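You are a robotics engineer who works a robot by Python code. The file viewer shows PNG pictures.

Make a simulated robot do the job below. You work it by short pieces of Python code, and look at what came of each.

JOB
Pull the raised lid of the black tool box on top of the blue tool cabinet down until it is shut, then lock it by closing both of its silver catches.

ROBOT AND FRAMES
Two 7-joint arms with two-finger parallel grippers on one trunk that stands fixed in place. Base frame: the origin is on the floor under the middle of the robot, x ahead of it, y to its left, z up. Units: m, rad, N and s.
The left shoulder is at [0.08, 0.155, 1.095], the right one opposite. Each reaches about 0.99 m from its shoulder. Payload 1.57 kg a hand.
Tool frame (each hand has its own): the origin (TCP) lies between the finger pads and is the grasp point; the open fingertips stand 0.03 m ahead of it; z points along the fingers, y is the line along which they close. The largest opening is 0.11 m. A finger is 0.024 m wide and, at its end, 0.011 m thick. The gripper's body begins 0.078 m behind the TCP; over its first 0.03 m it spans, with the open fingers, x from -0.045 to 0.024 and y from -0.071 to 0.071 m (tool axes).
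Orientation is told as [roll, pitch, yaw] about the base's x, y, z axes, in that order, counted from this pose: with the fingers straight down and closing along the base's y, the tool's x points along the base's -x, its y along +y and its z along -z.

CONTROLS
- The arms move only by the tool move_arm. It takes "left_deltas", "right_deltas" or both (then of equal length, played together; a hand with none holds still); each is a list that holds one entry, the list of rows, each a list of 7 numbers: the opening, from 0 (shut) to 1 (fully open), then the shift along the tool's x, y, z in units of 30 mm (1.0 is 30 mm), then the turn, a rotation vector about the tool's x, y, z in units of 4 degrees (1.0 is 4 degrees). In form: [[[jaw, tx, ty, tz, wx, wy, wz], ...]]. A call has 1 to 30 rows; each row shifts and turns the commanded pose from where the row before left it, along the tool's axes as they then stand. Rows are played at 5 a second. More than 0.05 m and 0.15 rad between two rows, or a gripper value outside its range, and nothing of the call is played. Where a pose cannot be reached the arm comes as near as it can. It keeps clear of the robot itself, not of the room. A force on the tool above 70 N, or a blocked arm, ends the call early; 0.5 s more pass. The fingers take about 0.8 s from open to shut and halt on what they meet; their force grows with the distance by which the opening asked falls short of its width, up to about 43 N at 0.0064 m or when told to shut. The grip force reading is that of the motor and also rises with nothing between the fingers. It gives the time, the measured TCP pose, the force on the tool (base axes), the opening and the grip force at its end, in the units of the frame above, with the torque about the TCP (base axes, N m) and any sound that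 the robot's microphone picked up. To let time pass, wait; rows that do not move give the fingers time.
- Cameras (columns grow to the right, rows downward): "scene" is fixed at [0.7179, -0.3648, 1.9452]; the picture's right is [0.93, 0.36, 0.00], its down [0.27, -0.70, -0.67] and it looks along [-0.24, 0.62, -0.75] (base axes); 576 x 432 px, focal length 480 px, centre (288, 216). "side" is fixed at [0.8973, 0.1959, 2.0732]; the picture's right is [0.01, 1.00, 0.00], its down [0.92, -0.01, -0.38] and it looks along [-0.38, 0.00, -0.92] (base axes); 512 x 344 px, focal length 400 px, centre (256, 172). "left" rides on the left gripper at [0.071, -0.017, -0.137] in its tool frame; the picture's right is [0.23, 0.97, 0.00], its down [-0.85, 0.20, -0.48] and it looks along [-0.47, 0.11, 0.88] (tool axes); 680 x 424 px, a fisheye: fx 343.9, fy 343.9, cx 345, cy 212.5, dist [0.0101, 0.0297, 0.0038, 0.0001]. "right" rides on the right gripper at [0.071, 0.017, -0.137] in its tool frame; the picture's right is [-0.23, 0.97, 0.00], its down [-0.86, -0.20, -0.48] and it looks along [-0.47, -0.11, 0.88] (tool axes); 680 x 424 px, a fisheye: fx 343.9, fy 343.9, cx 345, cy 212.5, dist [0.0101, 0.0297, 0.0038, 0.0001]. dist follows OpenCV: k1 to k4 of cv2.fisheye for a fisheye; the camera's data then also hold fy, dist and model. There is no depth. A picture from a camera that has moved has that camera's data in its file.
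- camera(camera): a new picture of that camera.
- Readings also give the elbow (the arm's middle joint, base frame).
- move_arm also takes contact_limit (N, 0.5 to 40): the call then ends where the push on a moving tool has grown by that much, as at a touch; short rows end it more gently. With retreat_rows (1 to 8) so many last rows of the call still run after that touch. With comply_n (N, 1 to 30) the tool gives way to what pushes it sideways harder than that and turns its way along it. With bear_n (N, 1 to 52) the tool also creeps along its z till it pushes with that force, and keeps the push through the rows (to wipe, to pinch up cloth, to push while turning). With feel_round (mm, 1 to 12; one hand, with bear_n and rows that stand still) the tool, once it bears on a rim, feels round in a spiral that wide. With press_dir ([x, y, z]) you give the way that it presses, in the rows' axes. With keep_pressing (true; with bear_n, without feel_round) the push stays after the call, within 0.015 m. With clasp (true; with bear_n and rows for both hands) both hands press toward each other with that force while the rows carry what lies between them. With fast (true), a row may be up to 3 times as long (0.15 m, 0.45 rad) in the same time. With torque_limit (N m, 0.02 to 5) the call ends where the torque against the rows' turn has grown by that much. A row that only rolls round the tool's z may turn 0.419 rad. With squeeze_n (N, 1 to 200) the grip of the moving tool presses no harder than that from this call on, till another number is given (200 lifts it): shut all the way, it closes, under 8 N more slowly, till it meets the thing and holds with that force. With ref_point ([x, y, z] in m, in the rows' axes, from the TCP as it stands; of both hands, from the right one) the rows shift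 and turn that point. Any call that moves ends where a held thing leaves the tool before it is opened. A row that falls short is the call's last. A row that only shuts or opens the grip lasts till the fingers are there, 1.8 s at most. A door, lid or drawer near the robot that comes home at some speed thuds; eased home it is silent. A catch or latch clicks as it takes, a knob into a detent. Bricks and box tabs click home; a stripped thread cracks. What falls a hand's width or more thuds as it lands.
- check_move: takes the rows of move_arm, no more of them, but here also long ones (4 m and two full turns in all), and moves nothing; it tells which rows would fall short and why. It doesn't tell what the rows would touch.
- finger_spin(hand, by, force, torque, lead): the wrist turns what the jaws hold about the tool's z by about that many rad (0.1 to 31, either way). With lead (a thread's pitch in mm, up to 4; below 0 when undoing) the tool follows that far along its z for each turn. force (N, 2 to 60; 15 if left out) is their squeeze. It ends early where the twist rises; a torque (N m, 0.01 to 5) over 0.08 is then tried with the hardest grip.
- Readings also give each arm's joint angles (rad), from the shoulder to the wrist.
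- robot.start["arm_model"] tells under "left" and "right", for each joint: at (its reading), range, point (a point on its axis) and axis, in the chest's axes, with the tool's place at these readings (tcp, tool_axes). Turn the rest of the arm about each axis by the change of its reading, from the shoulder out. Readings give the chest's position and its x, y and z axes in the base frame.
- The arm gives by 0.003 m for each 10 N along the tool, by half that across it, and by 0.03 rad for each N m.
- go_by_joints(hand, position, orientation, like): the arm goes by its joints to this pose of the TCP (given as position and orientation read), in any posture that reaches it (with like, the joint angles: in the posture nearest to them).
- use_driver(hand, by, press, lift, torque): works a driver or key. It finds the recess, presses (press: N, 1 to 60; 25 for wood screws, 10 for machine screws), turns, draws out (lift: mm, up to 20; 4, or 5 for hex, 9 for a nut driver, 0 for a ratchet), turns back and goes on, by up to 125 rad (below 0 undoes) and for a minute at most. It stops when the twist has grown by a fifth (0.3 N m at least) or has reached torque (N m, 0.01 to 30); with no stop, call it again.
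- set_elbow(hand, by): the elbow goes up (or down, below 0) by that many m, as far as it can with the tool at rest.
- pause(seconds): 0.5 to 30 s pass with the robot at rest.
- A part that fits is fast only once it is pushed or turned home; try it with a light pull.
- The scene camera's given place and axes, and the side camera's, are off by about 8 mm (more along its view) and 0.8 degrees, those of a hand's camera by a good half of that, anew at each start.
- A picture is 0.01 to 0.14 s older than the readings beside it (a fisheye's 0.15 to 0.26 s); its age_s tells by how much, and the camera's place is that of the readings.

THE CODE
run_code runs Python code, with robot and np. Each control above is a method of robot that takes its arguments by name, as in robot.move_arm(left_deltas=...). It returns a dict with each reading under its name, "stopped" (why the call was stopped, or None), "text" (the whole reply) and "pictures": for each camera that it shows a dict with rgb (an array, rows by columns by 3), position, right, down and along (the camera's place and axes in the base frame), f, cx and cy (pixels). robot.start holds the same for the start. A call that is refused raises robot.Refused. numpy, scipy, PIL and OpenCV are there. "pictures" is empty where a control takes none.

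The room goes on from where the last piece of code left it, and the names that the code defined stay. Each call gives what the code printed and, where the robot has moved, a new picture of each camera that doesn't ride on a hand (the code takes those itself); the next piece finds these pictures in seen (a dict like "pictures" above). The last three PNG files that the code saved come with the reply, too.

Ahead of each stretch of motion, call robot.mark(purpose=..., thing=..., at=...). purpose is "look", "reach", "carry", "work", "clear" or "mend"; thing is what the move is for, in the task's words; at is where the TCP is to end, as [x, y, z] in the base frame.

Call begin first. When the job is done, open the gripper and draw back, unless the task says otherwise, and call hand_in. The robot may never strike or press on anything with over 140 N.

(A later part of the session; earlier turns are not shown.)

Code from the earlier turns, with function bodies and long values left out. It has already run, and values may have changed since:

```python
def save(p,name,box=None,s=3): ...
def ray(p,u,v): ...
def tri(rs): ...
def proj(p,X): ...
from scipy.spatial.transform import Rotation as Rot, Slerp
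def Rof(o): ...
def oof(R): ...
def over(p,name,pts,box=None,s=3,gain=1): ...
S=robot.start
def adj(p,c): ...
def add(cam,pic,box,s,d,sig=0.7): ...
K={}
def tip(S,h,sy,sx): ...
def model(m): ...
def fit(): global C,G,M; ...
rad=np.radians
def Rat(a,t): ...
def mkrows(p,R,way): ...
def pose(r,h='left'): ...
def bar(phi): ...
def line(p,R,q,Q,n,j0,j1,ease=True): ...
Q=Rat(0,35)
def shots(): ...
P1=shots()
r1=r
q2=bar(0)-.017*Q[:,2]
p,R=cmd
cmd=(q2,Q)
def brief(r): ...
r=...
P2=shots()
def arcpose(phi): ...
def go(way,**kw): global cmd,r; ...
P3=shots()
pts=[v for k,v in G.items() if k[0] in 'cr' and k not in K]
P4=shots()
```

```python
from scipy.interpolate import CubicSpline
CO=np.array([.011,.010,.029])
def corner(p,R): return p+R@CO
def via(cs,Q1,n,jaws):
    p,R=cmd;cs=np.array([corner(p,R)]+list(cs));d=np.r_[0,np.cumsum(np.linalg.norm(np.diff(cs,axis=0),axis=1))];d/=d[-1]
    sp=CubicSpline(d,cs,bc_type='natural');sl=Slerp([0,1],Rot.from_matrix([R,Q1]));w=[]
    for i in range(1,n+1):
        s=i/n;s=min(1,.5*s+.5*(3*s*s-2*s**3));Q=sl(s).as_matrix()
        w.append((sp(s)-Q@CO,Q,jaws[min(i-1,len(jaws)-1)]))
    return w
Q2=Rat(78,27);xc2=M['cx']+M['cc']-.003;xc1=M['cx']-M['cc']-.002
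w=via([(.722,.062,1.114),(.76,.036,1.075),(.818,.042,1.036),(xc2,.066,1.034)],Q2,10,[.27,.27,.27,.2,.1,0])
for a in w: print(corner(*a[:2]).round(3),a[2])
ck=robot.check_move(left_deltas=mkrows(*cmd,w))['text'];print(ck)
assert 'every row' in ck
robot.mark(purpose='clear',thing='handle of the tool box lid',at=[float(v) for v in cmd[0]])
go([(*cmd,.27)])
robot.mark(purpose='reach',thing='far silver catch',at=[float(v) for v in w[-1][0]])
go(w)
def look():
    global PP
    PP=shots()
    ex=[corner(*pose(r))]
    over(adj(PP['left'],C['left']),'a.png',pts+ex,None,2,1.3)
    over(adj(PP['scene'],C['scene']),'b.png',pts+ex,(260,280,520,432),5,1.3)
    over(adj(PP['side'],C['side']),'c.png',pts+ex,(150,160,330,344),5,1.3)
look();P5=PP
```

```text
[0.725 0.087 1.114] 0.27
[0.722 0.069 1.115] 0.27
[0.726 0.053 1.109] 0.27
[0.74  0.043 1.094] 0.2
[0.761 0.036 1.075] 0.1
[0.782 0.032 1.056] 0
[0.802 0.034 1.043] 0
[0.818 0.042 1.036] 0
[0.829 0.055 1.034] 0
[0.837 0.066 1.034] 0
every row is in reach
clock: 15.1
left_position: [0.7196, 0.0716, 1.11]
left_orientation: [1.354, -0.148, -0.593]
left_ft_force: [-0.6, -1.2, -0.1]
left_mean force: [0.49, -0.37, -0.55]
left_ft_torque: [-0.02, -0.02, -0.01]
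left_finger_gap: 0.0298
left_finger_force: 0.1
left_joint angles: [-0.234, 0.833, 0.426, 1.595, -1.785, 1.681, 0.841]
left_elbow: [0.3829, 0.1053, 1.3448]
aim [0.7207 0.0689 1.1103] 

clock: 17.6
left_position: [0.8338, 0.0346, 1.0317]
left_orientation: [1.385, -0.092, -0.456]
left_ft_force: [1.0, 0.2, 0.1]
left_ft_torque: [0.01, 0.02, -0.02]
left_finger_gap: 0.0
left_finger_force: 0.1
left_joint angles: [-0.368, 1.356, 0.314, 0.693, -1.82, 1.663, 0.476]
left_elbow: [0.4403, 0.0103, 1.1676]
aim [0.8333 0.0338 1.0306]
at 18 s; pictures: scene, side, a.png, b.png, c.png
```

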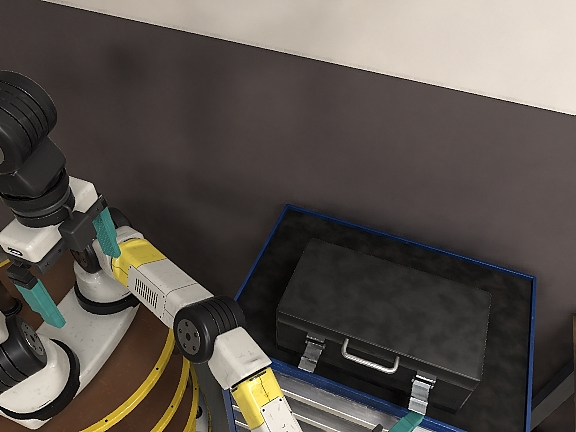

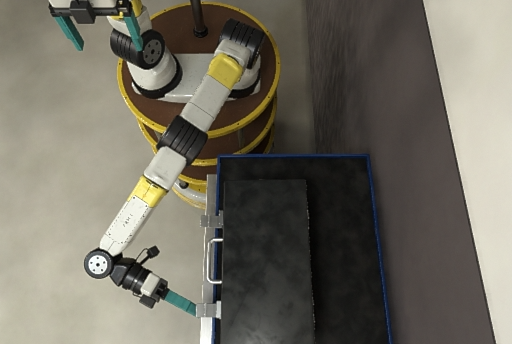

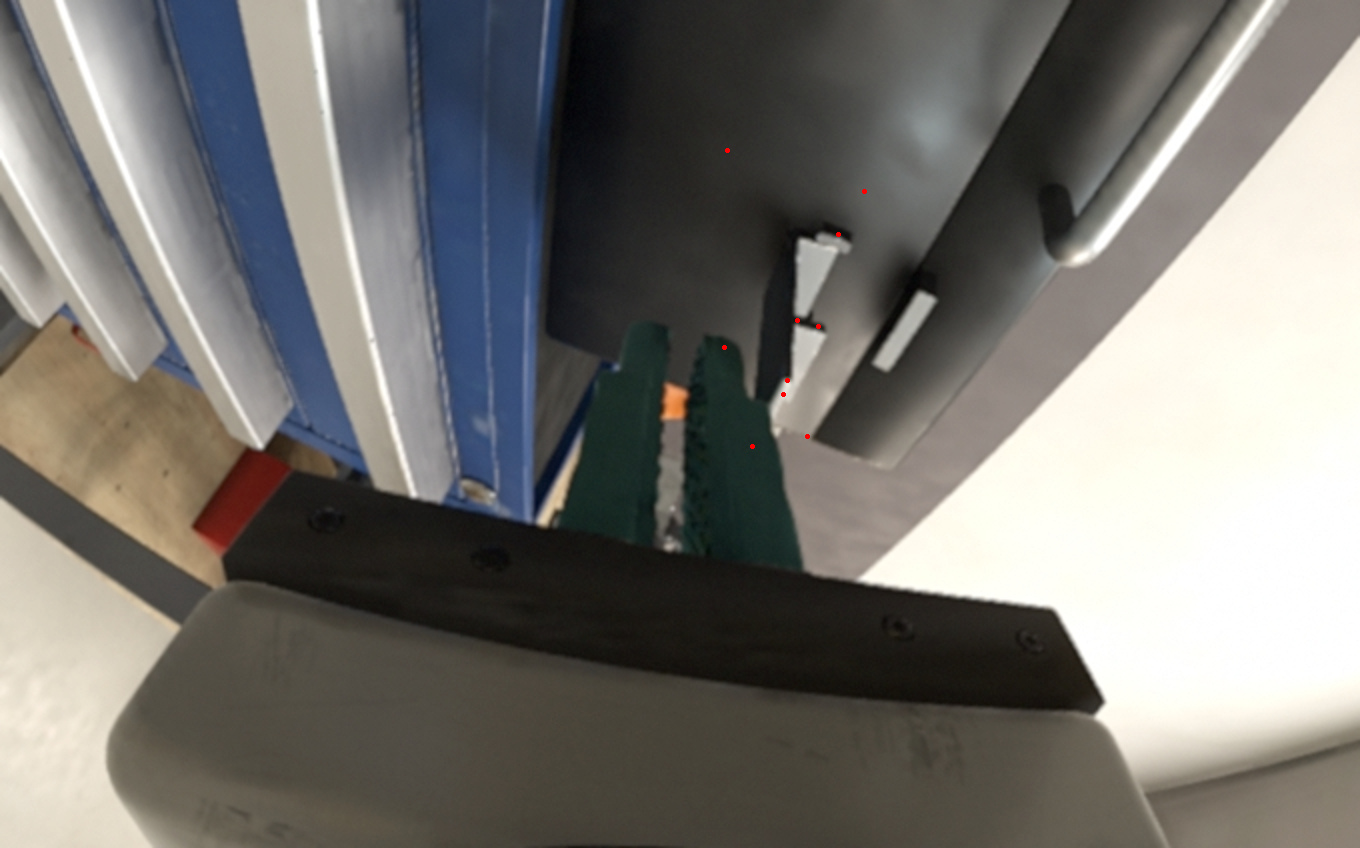

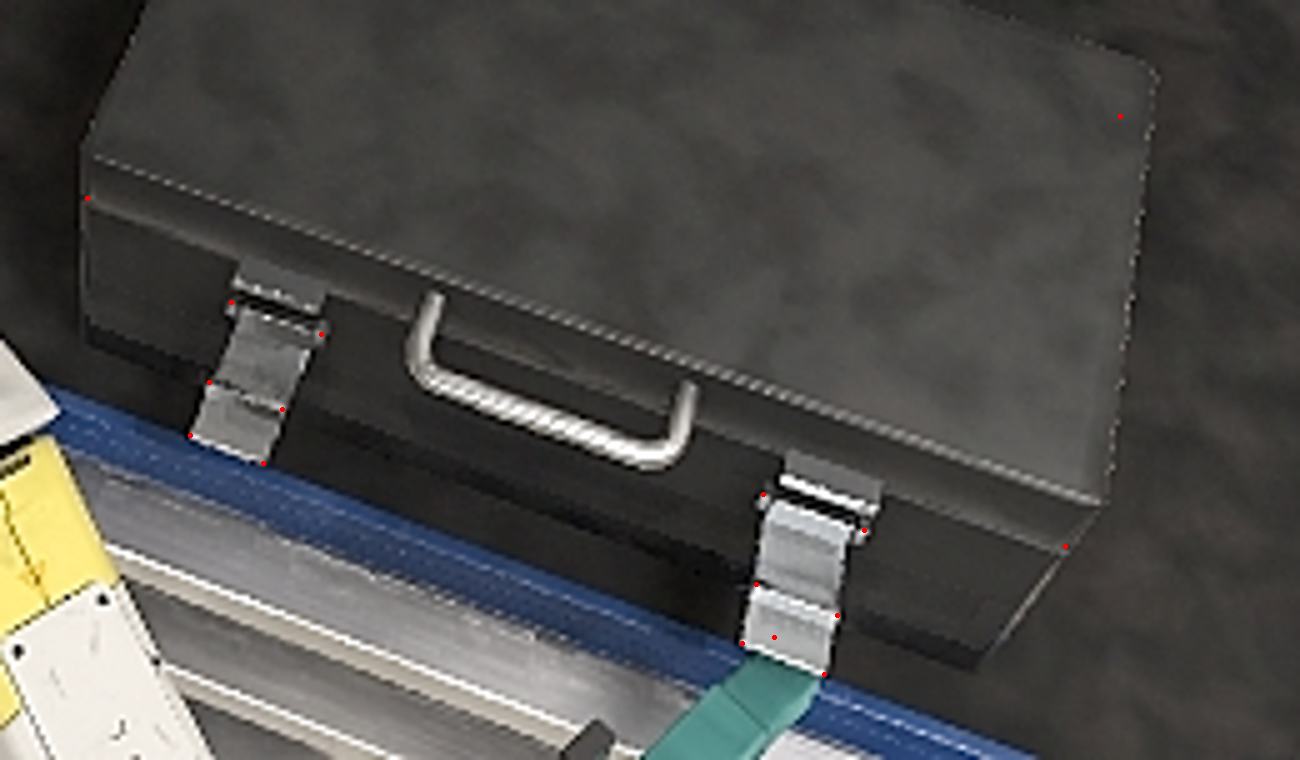

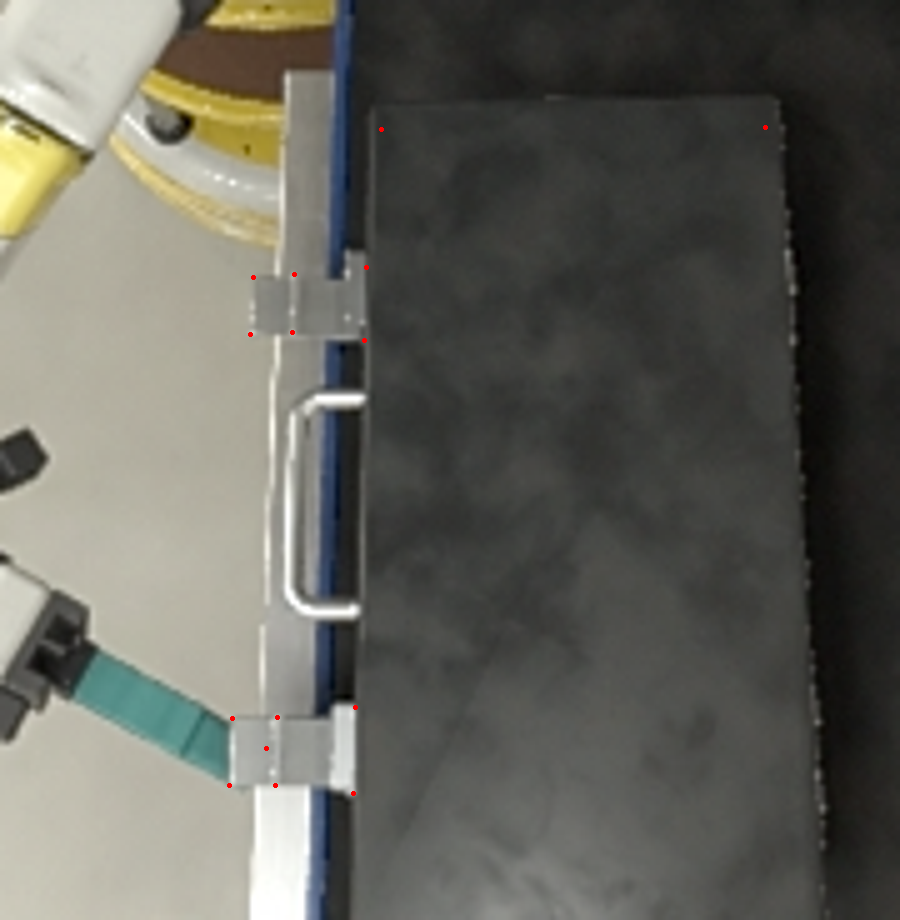

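```python
py,pz=M['hy']+M['cpy'],M['hz']+M['cpz']
def cpose(x,th,Q,rho=.047,off=.012):
    t=rad(th);c=np.array([x,py-rho*np.cos(t)-off*np.sin(t),pz+rho*np.sin(t)-off*np.cos(t)])
    return (c-Q@CO,Q,0)
robot.mark(purpose='work',thing='far silver catch',at=[float(v) for v in cpose(xc2,92,Q2)[0]])
go([cpose(xc2,a,Q2) for a in (-2,10,23,36,49,60)])
if np.linalg.norm(r['left_ft_force'])<8:
    go([cpose(xc2,a,Q2) for a in (66,72,78,83,87,91,94,97)],contact_limit=14)
print(corner(*pose(r)))
look()
```

```text
clock: 19.4
left_position: [0.8319, 0.0477, 1.0865]
left_orientation: [1.385, -0.092, -0.456]
left_ft_force: [0.7, 0.4, 0.0]
left_ft_torque: [0.0, 0.03, 0.0]
left_finger_gap: 0.0
left_finger_force: 0.1
left_joint angles: [-0.361, 1.244, 0.302, 0.763, -1.796, 1.665, 0.436]
left_elbow: [0.4333, 0.025, 1.2093]
aim [0.8333 0.0455 1.0863] 

clock: 21.5
left_position: [0.8326, 0.0717, 1.1]
left_orientation: [1.381, -0.091, -0.462]
left_ft_force: [1.7, -5.6, -0.3]
left_ft_torque: [-0.01, -0.01, -0.08]
left_finger_gap: 0.0
left_finger_force: 0.0
left_joint angles: [-0.307, 1.18, 0.339, 0.86, -1.826, 1.658, 0.456]
left_elbow: [0.433, 0.0484, 1.2279]
heard: click
aim [0.8333 0.0732 1.0997] 

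[0.83597539 0.10394138 1.1033317 ]
at 22 s; pictures: scene, side, a.png, b.png, c.png
```

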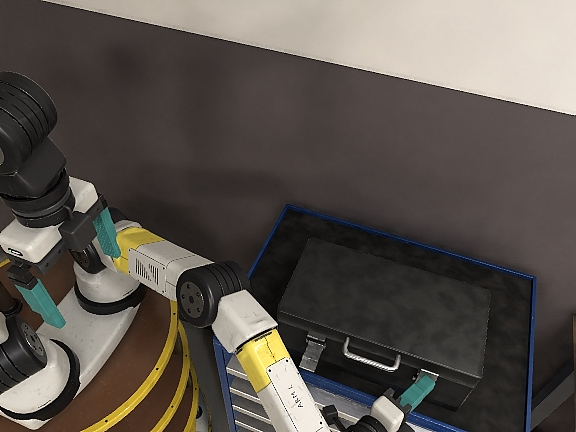

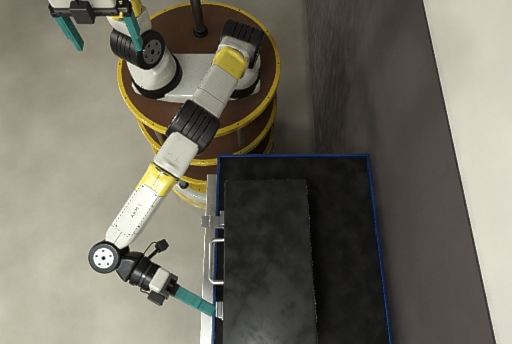

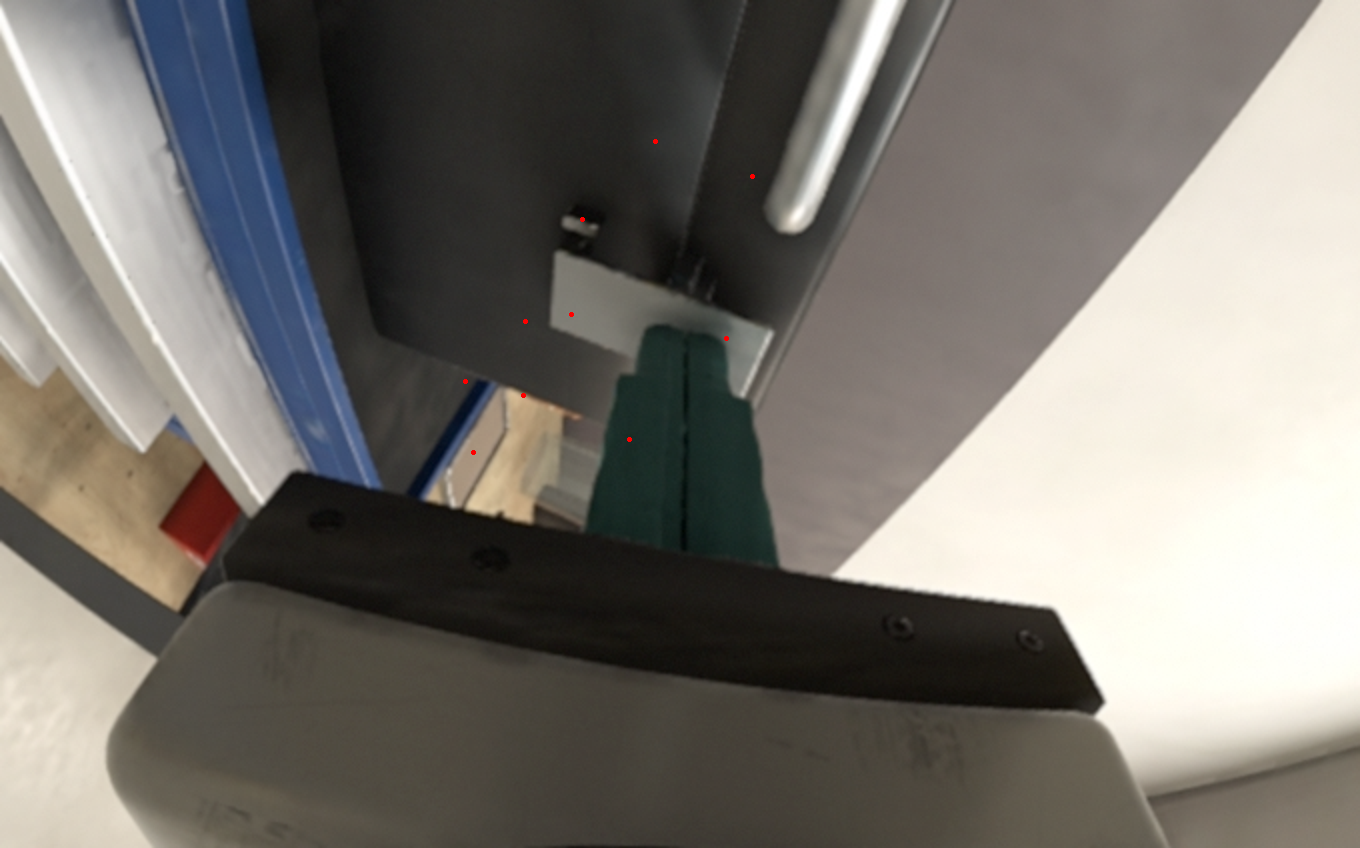

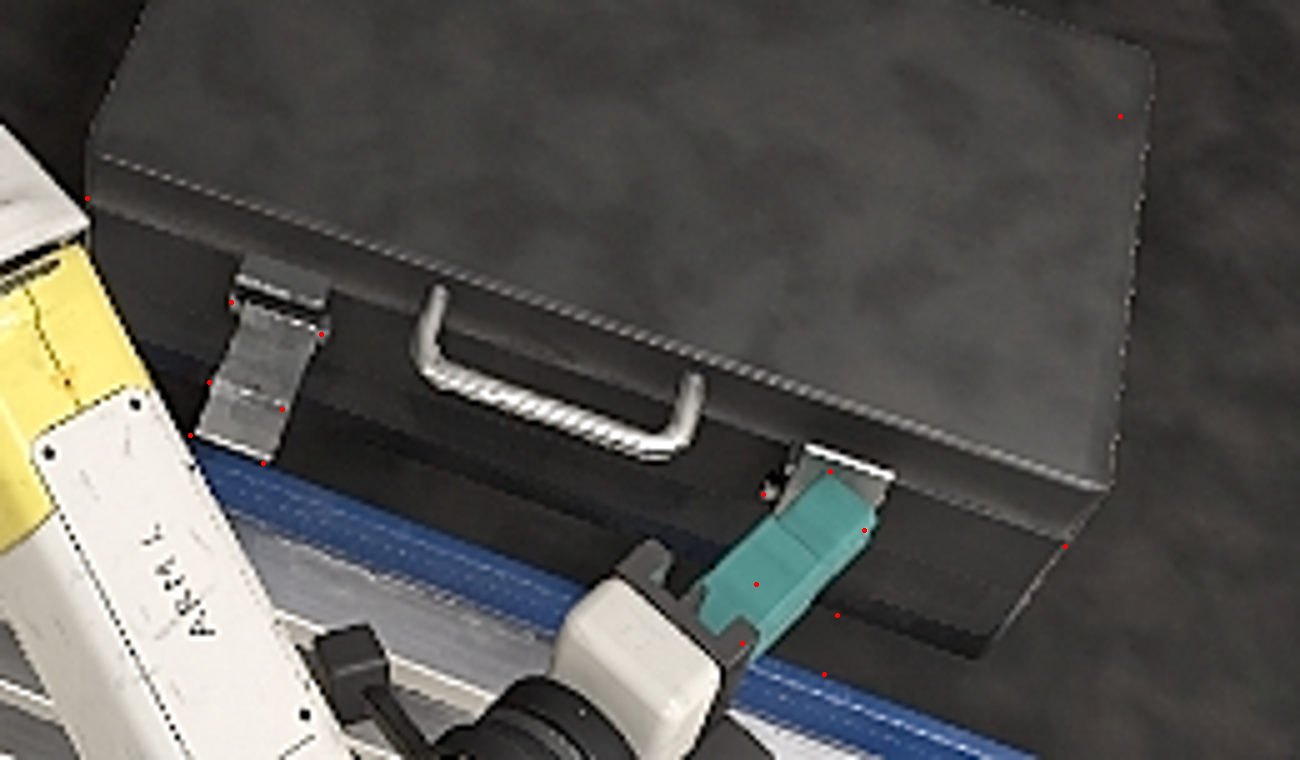

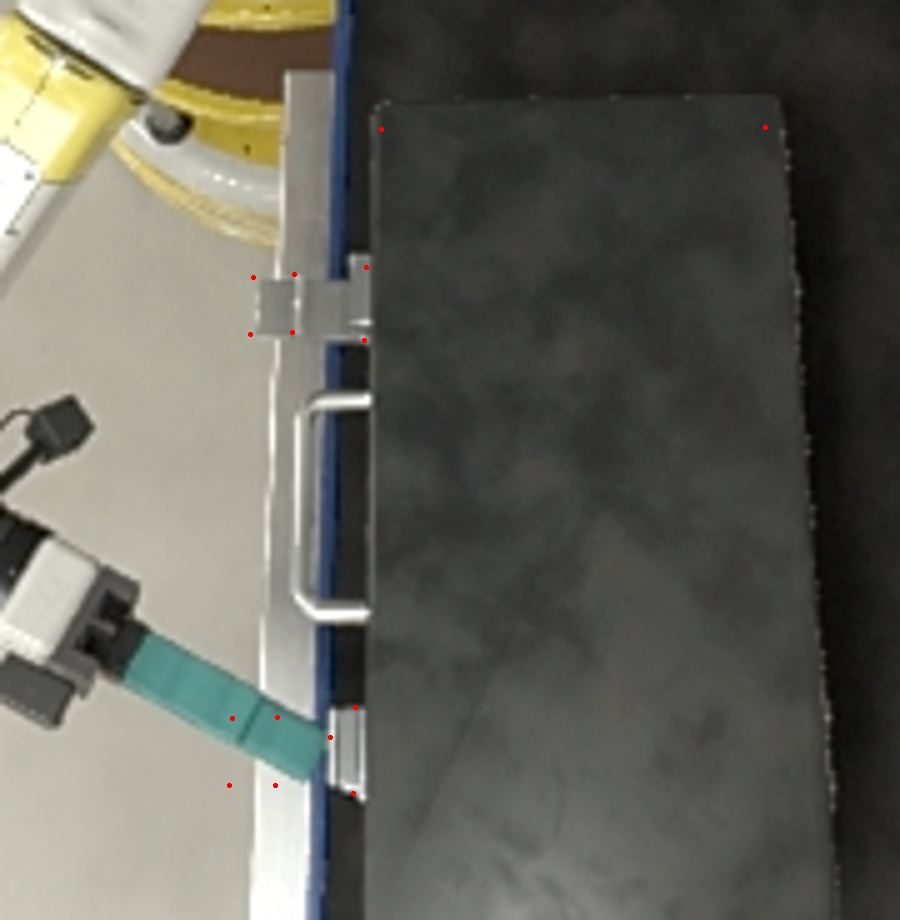

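```python
def onx(p,u,v,x):
    o,d=ray(p,u,v);return o+d*(x-o[0])/d[0]
pl=adj(PP['left'],C['left'])
a=onx(pl,555/2,250/2,.8253);b=onx(pl,770/2,333/2,.8253);print(a,b,np.degrees(np.arctan2(b[2]-a[2],a[1]-b[1])))
Q1=Rat(78,35)
w=via([(.822,.072,1.098),(.745,.038,1.06),(.655,.042,1.034),(xc1+.001,.068,1.034)],Q1,10,[0])
for a_ in w: print(corner(*a_[:2]).round(3))
py+=.0028
w2=[cpose(xc1+.001,a,Q1) for a in (-2,10,23,36,49,60)]
w3=[cpose(xc1+.001,a,Q1) for a in (66,72,78,83,87,90,92,93.5)]
ck=robot.check_move(left_deltas=mkrows(*cmd,w+w2+w3))['text'];print(ck)
if 'every row' in ck and np.degrees(np.arctan2(b[2]-a[2],a[1]-b[1]))>86:
    robot.mark(purpose='reach',thing='near silver catch',at=[float(v) for v in w[-1][0]])
    go(w);look()
```

```text
[0.8253     0.10221474 1.05158855] [0.8253     0.10120118 1.11340425] 89.06062838967345
[0.831 0.089 1.101]
[0.82  0.069 1.097]
[0.801 0.053 1.087]
[0.773 0.043 1.073]
[0.74  0.037 1.058]
[0.707 0.034 1.045]
[0.677 0.035 1.037]
[0.652 0.044 1.034]
[0.632 0.057 1.033]
[0.619 0.068 1.034]
every row is in reach
clock: 24.0
left_position: [0.6109, 0.0353, 1.0318]
left_orientation: [1.401, -0.126, -0.597]
left_ft_force: [0.1, 0.1, -0.4]
left_ft_torque: [0.0, -0.04, -0.03]
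left_finger_gap: 0.0
left_finger_force: 0.1
left_joint angles: [-0.494, 0.86, 0.229, 1.881, -1.592, 1.709, 1.196]
left_elbow: [0.3593, 0.0314, 1.3436]
aim [0.6109 0.0365 1.0305]
at 24 s; pictures: scene, side, a.png, b.png, c.png
```

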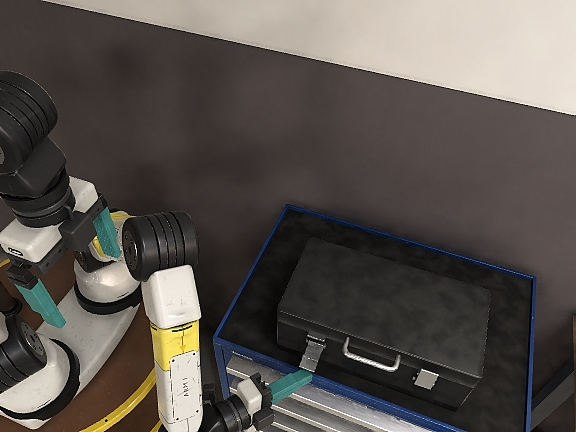

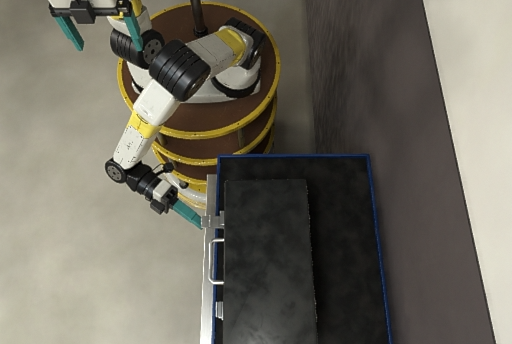

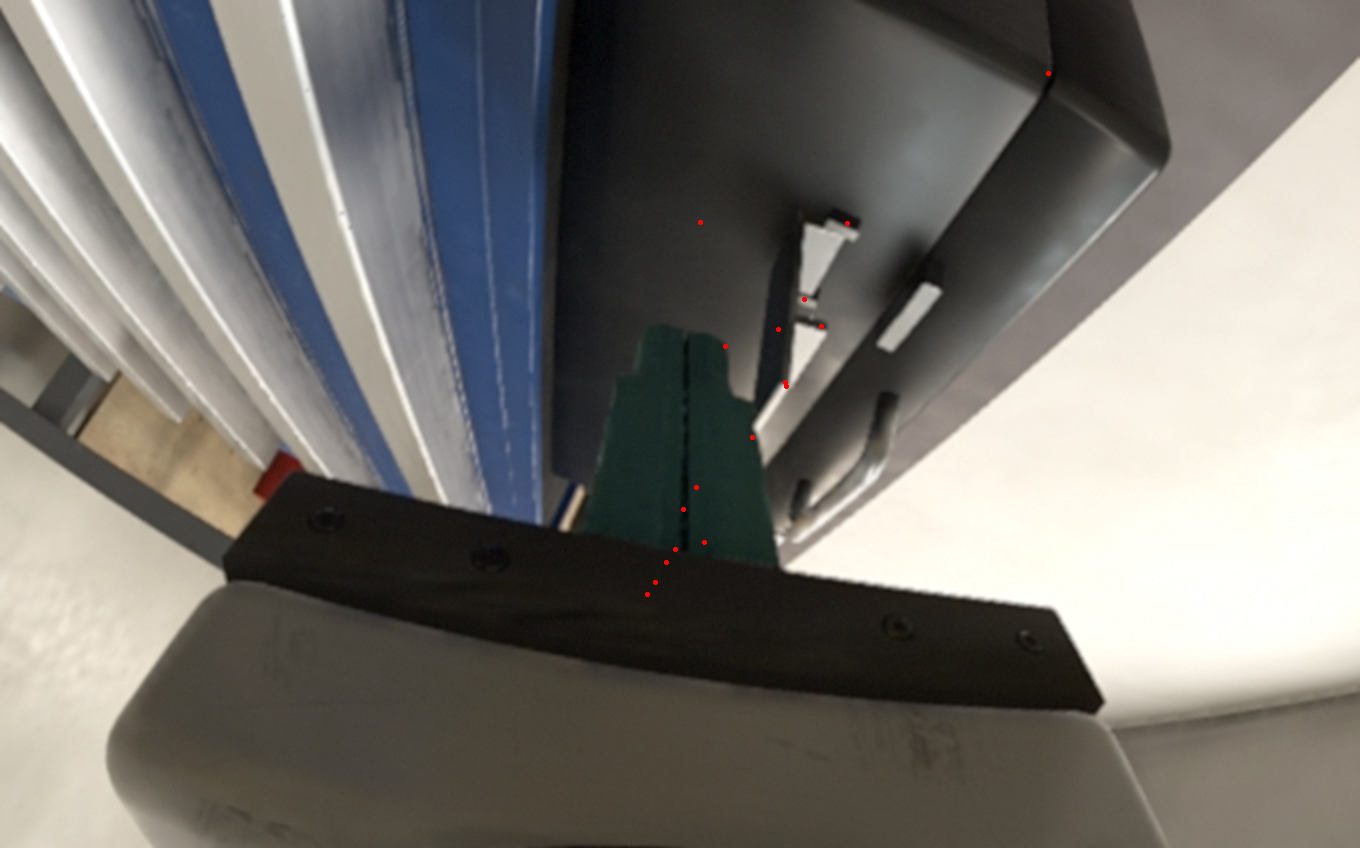

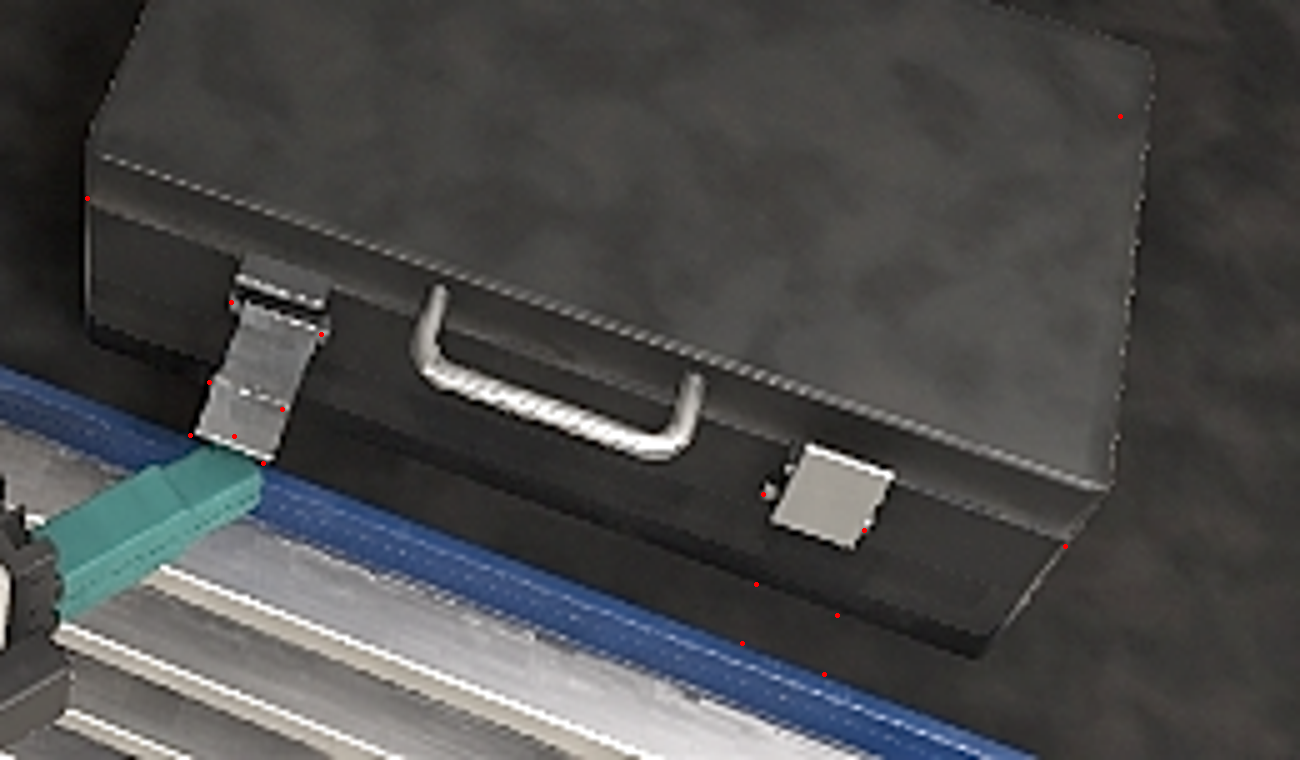

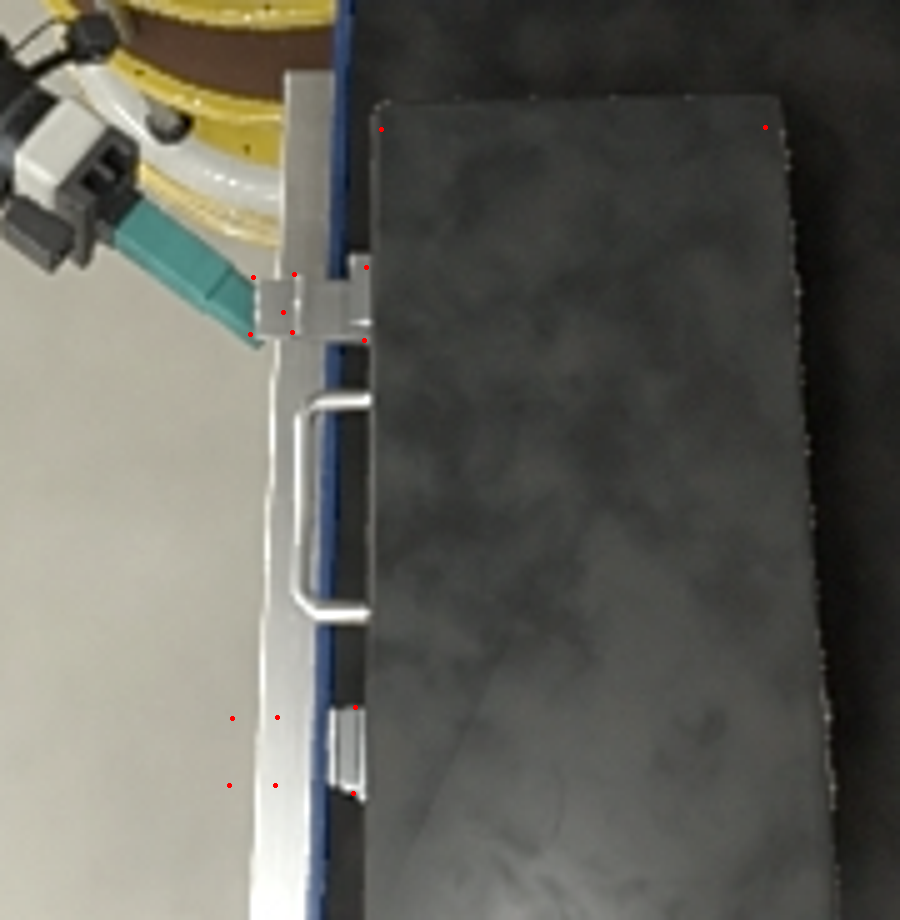

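```python
print(r['text'])
AM=S['arm_model']['left']
def fk(q):
    Rr=np.eye(3);t=np.zeros(3);ps=[];ax=[]
    for i in range(7):
        a=np.array(AM['axis'][i]);pt=np.array(AM['point'][i])
        ps.append(Rr@pt+t);ax.append(Rr@a)
        Ri=Rot.from_rotvec(a*(q[i]-AM['at'][i])).as_matrix()
        t=t+Rr@(pt-Ri@pt);Rr=Rr@Ri
    c=np.array(r['chest position'])
    return Rr@np.array(AM['tcp'])+t+c,Rr@np.array(AM['tool_axes']).T,np.array(ps)+c,np.array(ax)
q=np.array(r['left_joint angles']);p0,Rm,ps,ax=fk(q);print(p0,ps[3],ax[3])
pr,Rr_=pose(r,'right')
fing=np.array([pr+Rr_@np.array([x,y,z]) for x in(-.012,.012) for y,z in ((.066,.03),(.07,.005),(.07,-.03))])
def clr(q):
    _,_,ps,ax=fk(q);d=fing-ps[3];a=d@ax[3];rr=np.linalg.norm(d-np.outer(a,ax[3]),axis=1)
    return np.hypot(np.maximum(abs(a)-.052,0),np.maximum(rr-.048,0)).min().round(3),ps[3].round(3)
def sim(way):
    q=np.array(r['left_joint angles'])
    for P_,Q_,_ in way:
        for it in range(10):
            p_,R_,ps,ax=fk(q);J=np.vstack([np.cross(ax,p_-ps).T,ax.T])
            q=q+np.linalg.pinv(J)@np.r_[P_-p_,Rot.from_matrix(Q_@R_.T).as_rotvec()]
        print(clr(q),q.round(2))
print(clr(q));sim(w2+w3[-1:])
print()
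alt=[cpose(xc1+.001,a,Rat(78,t)) for a,t in zip((-2,10,23,36,49,60,93),(38,41,43,45,45,45,45))];sim(alt)
over(PP['right'],'a.png',[],None,2,1.3)
over(PP['scene'],'b.png',[],(40,160,240,340),5,1.3)
over(PP['side'],'c.png',[],(90,0,250,130),6,1.3)
```

```text
clock: 24.0
left_position: [0.6109, 0.0353, 1.0318]
left_orientation: [1.401, -0.126, -0.597]
left_ft_force: [0.1, 0.1, -0.4]
left_ft_torque: [0.0, -0.04, -0.03]
left_finger_gap: 0.0
left_finger_force: 0.1
left_joint angles: [-0.494, 0.86, 0.229, 1.881, -1.592, 1.709, 1.196]
left_elbow: [0.3593, 0.0314, 1.3436]
right_position: [0.3403, -0.1037, 1.4275]
right_orientation: [0.002, -0.001, -0.002]
right_ft_force: [-0.7, -0.3, 0.4]
right_ft_torque: [0.04, 0.03, -0.03]
right_finger_gap: 0.1099
right_finger_force: 0.0
right_joint angles: [0.588, -0.225, 0.798, 1.314, 0.003, 2.012, 0.197]
right_elbow: [0.0475, -0.1574, 1.486]
left joints allow a turn about the tool's z of: [4.189, -1.745]
chest position: [0.0831, -0.0014, 1.0965]
chest axes: [[1.0, -0.0001, -0.0025], [0.0001, 1.0, 0.0005], [0.0025, -0.0005, 1.0]]
[0.60791883 0.03405118 1.03568793] [0.3598281  0.03138933 1.34728965] [ 0.59265423  0.74984389 -0.29403686]
(np.float64(0.019), array([0.36 , 0.031, 1.347]))
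(np.float64(0.02), array([0.359, 0.034, 1.349])) [-0.49  0.85  0.23  1.88 -1.6   1.7   1.18]
(np.float64(0.018), array([0.355, 0.036, 1.355])) [-0.49  0.84  0.23  1.88 -1.59  1.7   1.16]
(np.float64(0.016), array([0.35 , 0.04 , 1.361])) [-0.49  0.81  0.24  1.88 -1.59  1.7   1.14]
(np.float64(0.017), array([0.346, 0.044, 1.368])) [-0.49  0.79  0.24  1.88 -1.59  1.7   1.12]
(np.float64(0.021), array([0.341, 0.05 , 1.375])) [-0.48  0.76  0.24  1.89 -1.59  1.7   1.1 ]
(np.float64(0.026), array([0.337, 0.056, 1.38 ])) [-0.47  0.74  0.24  1.91 -1.59  1.69  1.09]
(np.float64(0.041), array([0.328, 0.074, 1.394])) [-0.44  0.69  0.23  1.96 -1.62  1.66  1.08]

(np.float64(0.019), array([0.356, 0.037, 1.354])) [-0.49  0.84  0.23  1.93 -1.64  1.68  1.21]
(np.float64(0.016), array([0.348, 0.042, 1.365])) [-0.49  0.8   0.23  1.98 -1.68  1.66  1.21]
(np.float64(0.02), array([0.34 , 0.048, 1.374])) [-0.49  0.77  0.23  2.01 -1.7   1.65  1.21]
(np.float64(0.026), array([0.333, 0.056, 1.384])) [-0.48  0.73  0.23  2.05 -1.73  1.63  1.21]
(np.float64(0.03), array([0.327, 0.062, 1.391])) [-0.47  0.7   0.23  2.06 -1.74  1.62  1.19]
(np.float64(0.035), array([0.322, 0.068, 1.397])) [-0.47  0.68  0.23  2.07 -1.74  1.62  1.18]
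(np.float64(0.051), array([0.312, 0.086, 1.409])) [-0.43  0.62  0.22  2.12 -1.76  1.58  1.17]
at 24 s; pictures: a.png, b.png, c.png
```

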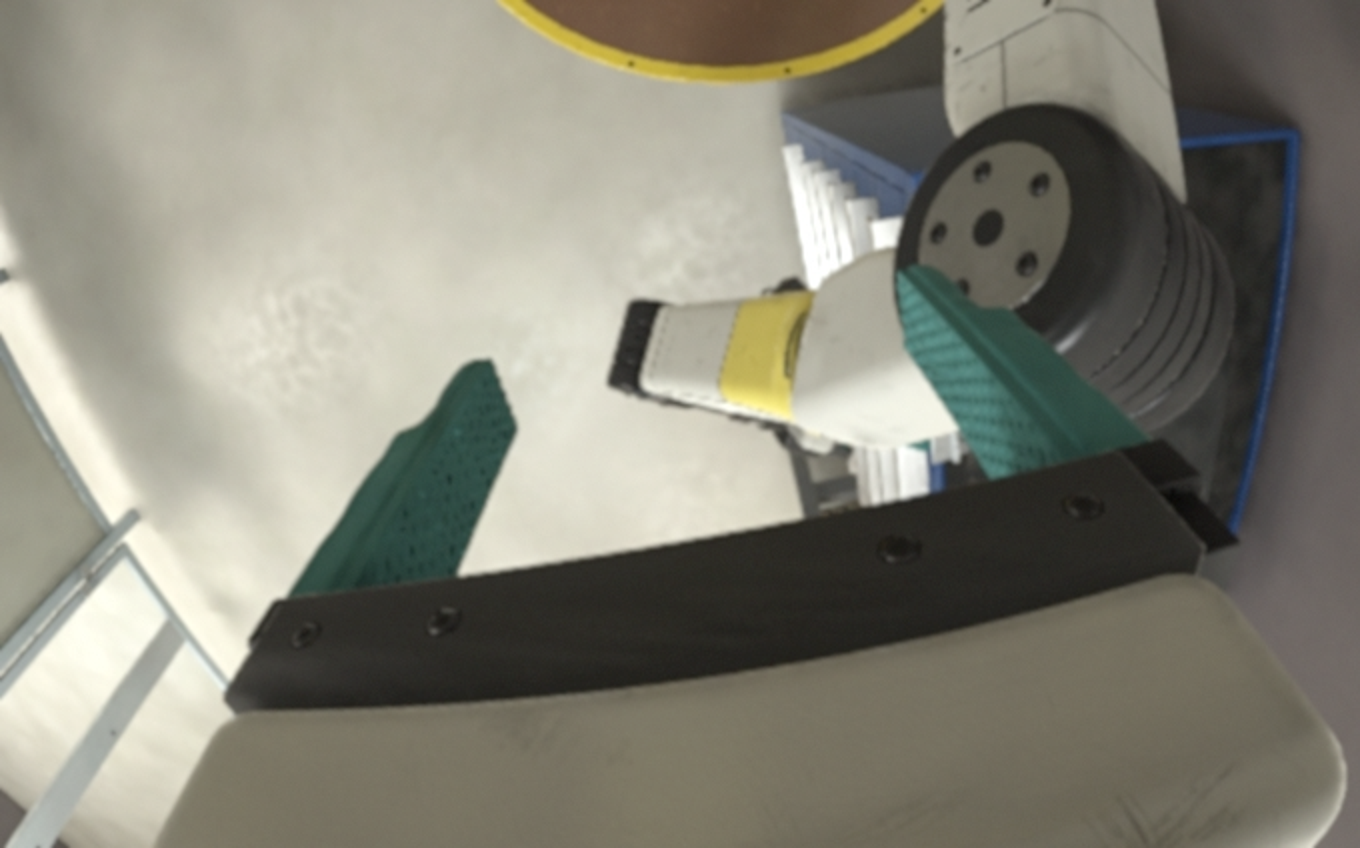

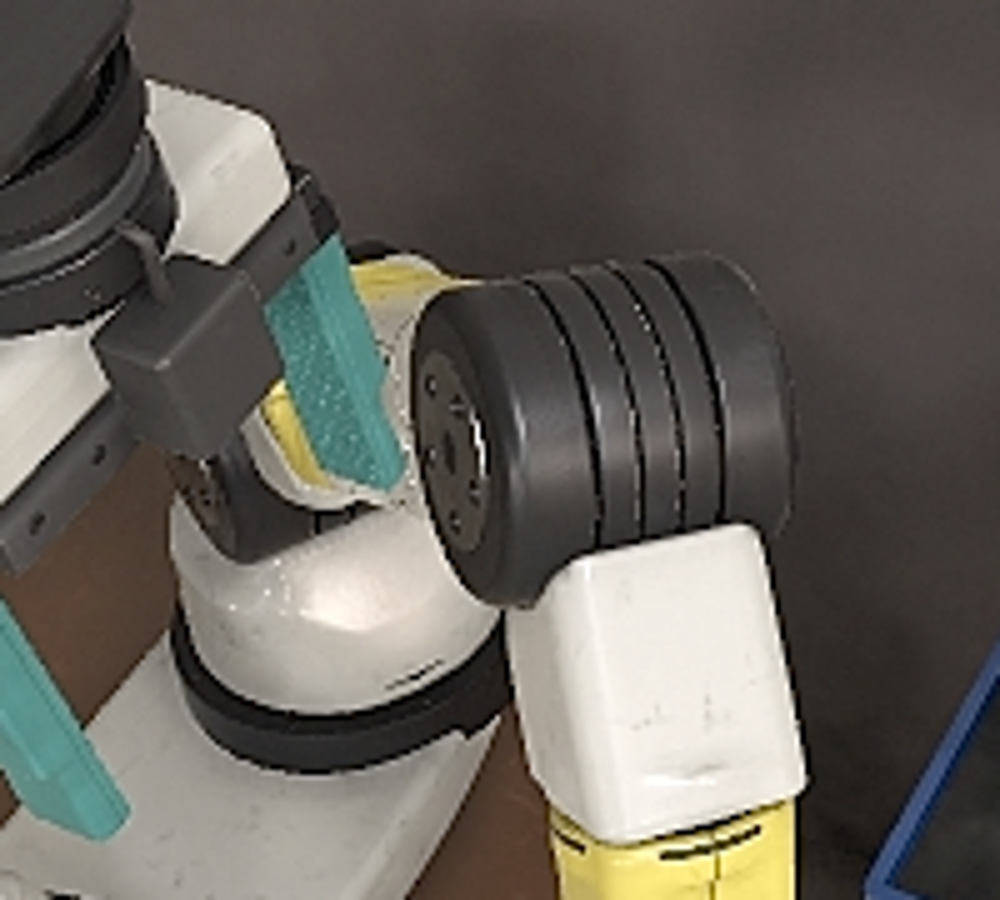

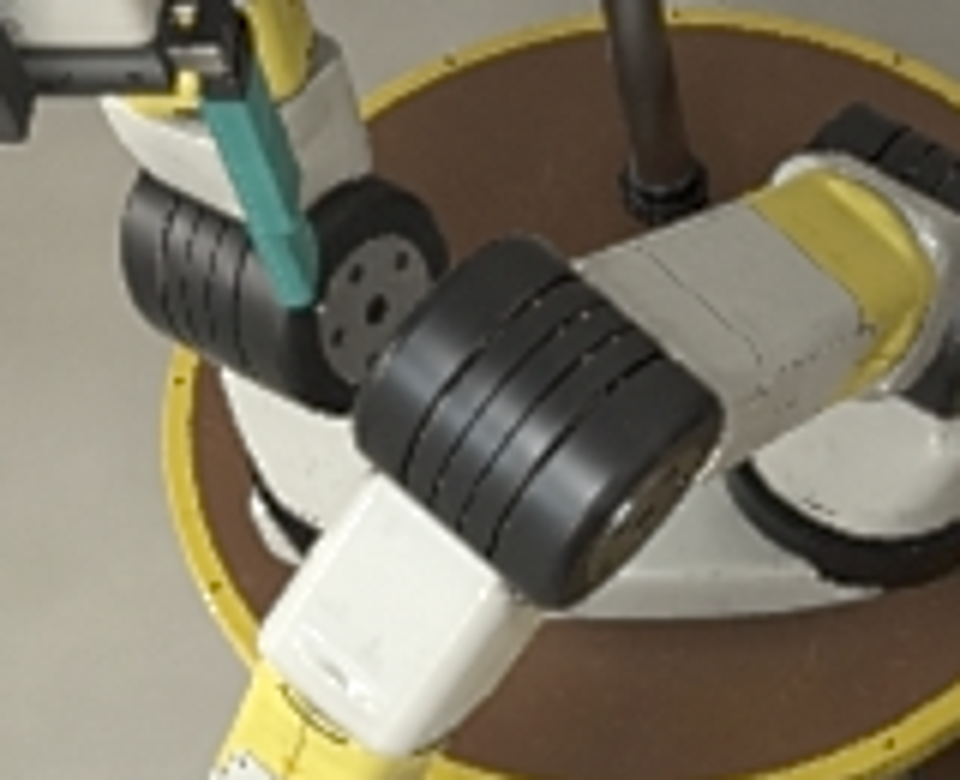

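```python
w2=[cpose(xc1+.001,a,Rat(78,t)) for a,t in zip((-2,10,23,36,49,60),(37,38.5,40,40,40,40))]
Q1=Rat(78,40)
w3=[cpose(xc1+.001,a,Q1) for a in (66,72,78,83,87,90,92.5,94.5)]
ck=robot.check_move(left_deltas=mkrows(*cmd,w2+w3))['text'];print(ck);assert 'every row' in ck
robot.mark(purpose='work',thing='near silver catch',at=[float(v) for v in w3[-1][0]])
go(w2);print(r['right_ft_force'])
if not r['stopped'] and np.linalg.norm(r['left_ft_force'])<8:
    go(w3,contact_limit=14)
print(corner(*pose(r)))
look()
```

```text
every row is in reach
clock: 25.5
left_position: [0.6066, 0.0509, 1.0859]
left_orientation: [1.411, -0.134, -0.683]
left_ft_force: [0.0, -0.1, 0.0]
left_ft_torque: [0.03, 0.03, -0.01]
left_finger_gap: 0.0
left_finger_force: 0.0
left_joint angles: [-0.482, 0.7, 0.229, 1.991, -1.653, 1.655, 1.136]
left_elbow: [0.323, 0.0628, 1.3888]
aim [0.6083 0.0499 1.086 ] 

[-0.3, -0.3, 0.1]
clock: 27.4
left_position: [0.6062, 0.0742, 1.0976]
left_orientation: [1.407, -0.136, -0.684]
left_ft_force: [-0.2, -3.8, -0.8]
left_ft_torque: [-0.07, -0.01, -0.05]
left_finger_gap: 0.0
left_finger_force: 0.1
left_joint angles: [-0.452, 0.641, 0.216, 2.042, -1.672, 1.62, 1.126]
left_elbow: [0.3135, 0.0792, 1.4047]
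heard: click
aim [0.6083 0.0755 1.0991] 

[0.6163235  0.10496631 1.10119844]
at 27 s; pictures: scene, side, a.png, b.png, c.png
```

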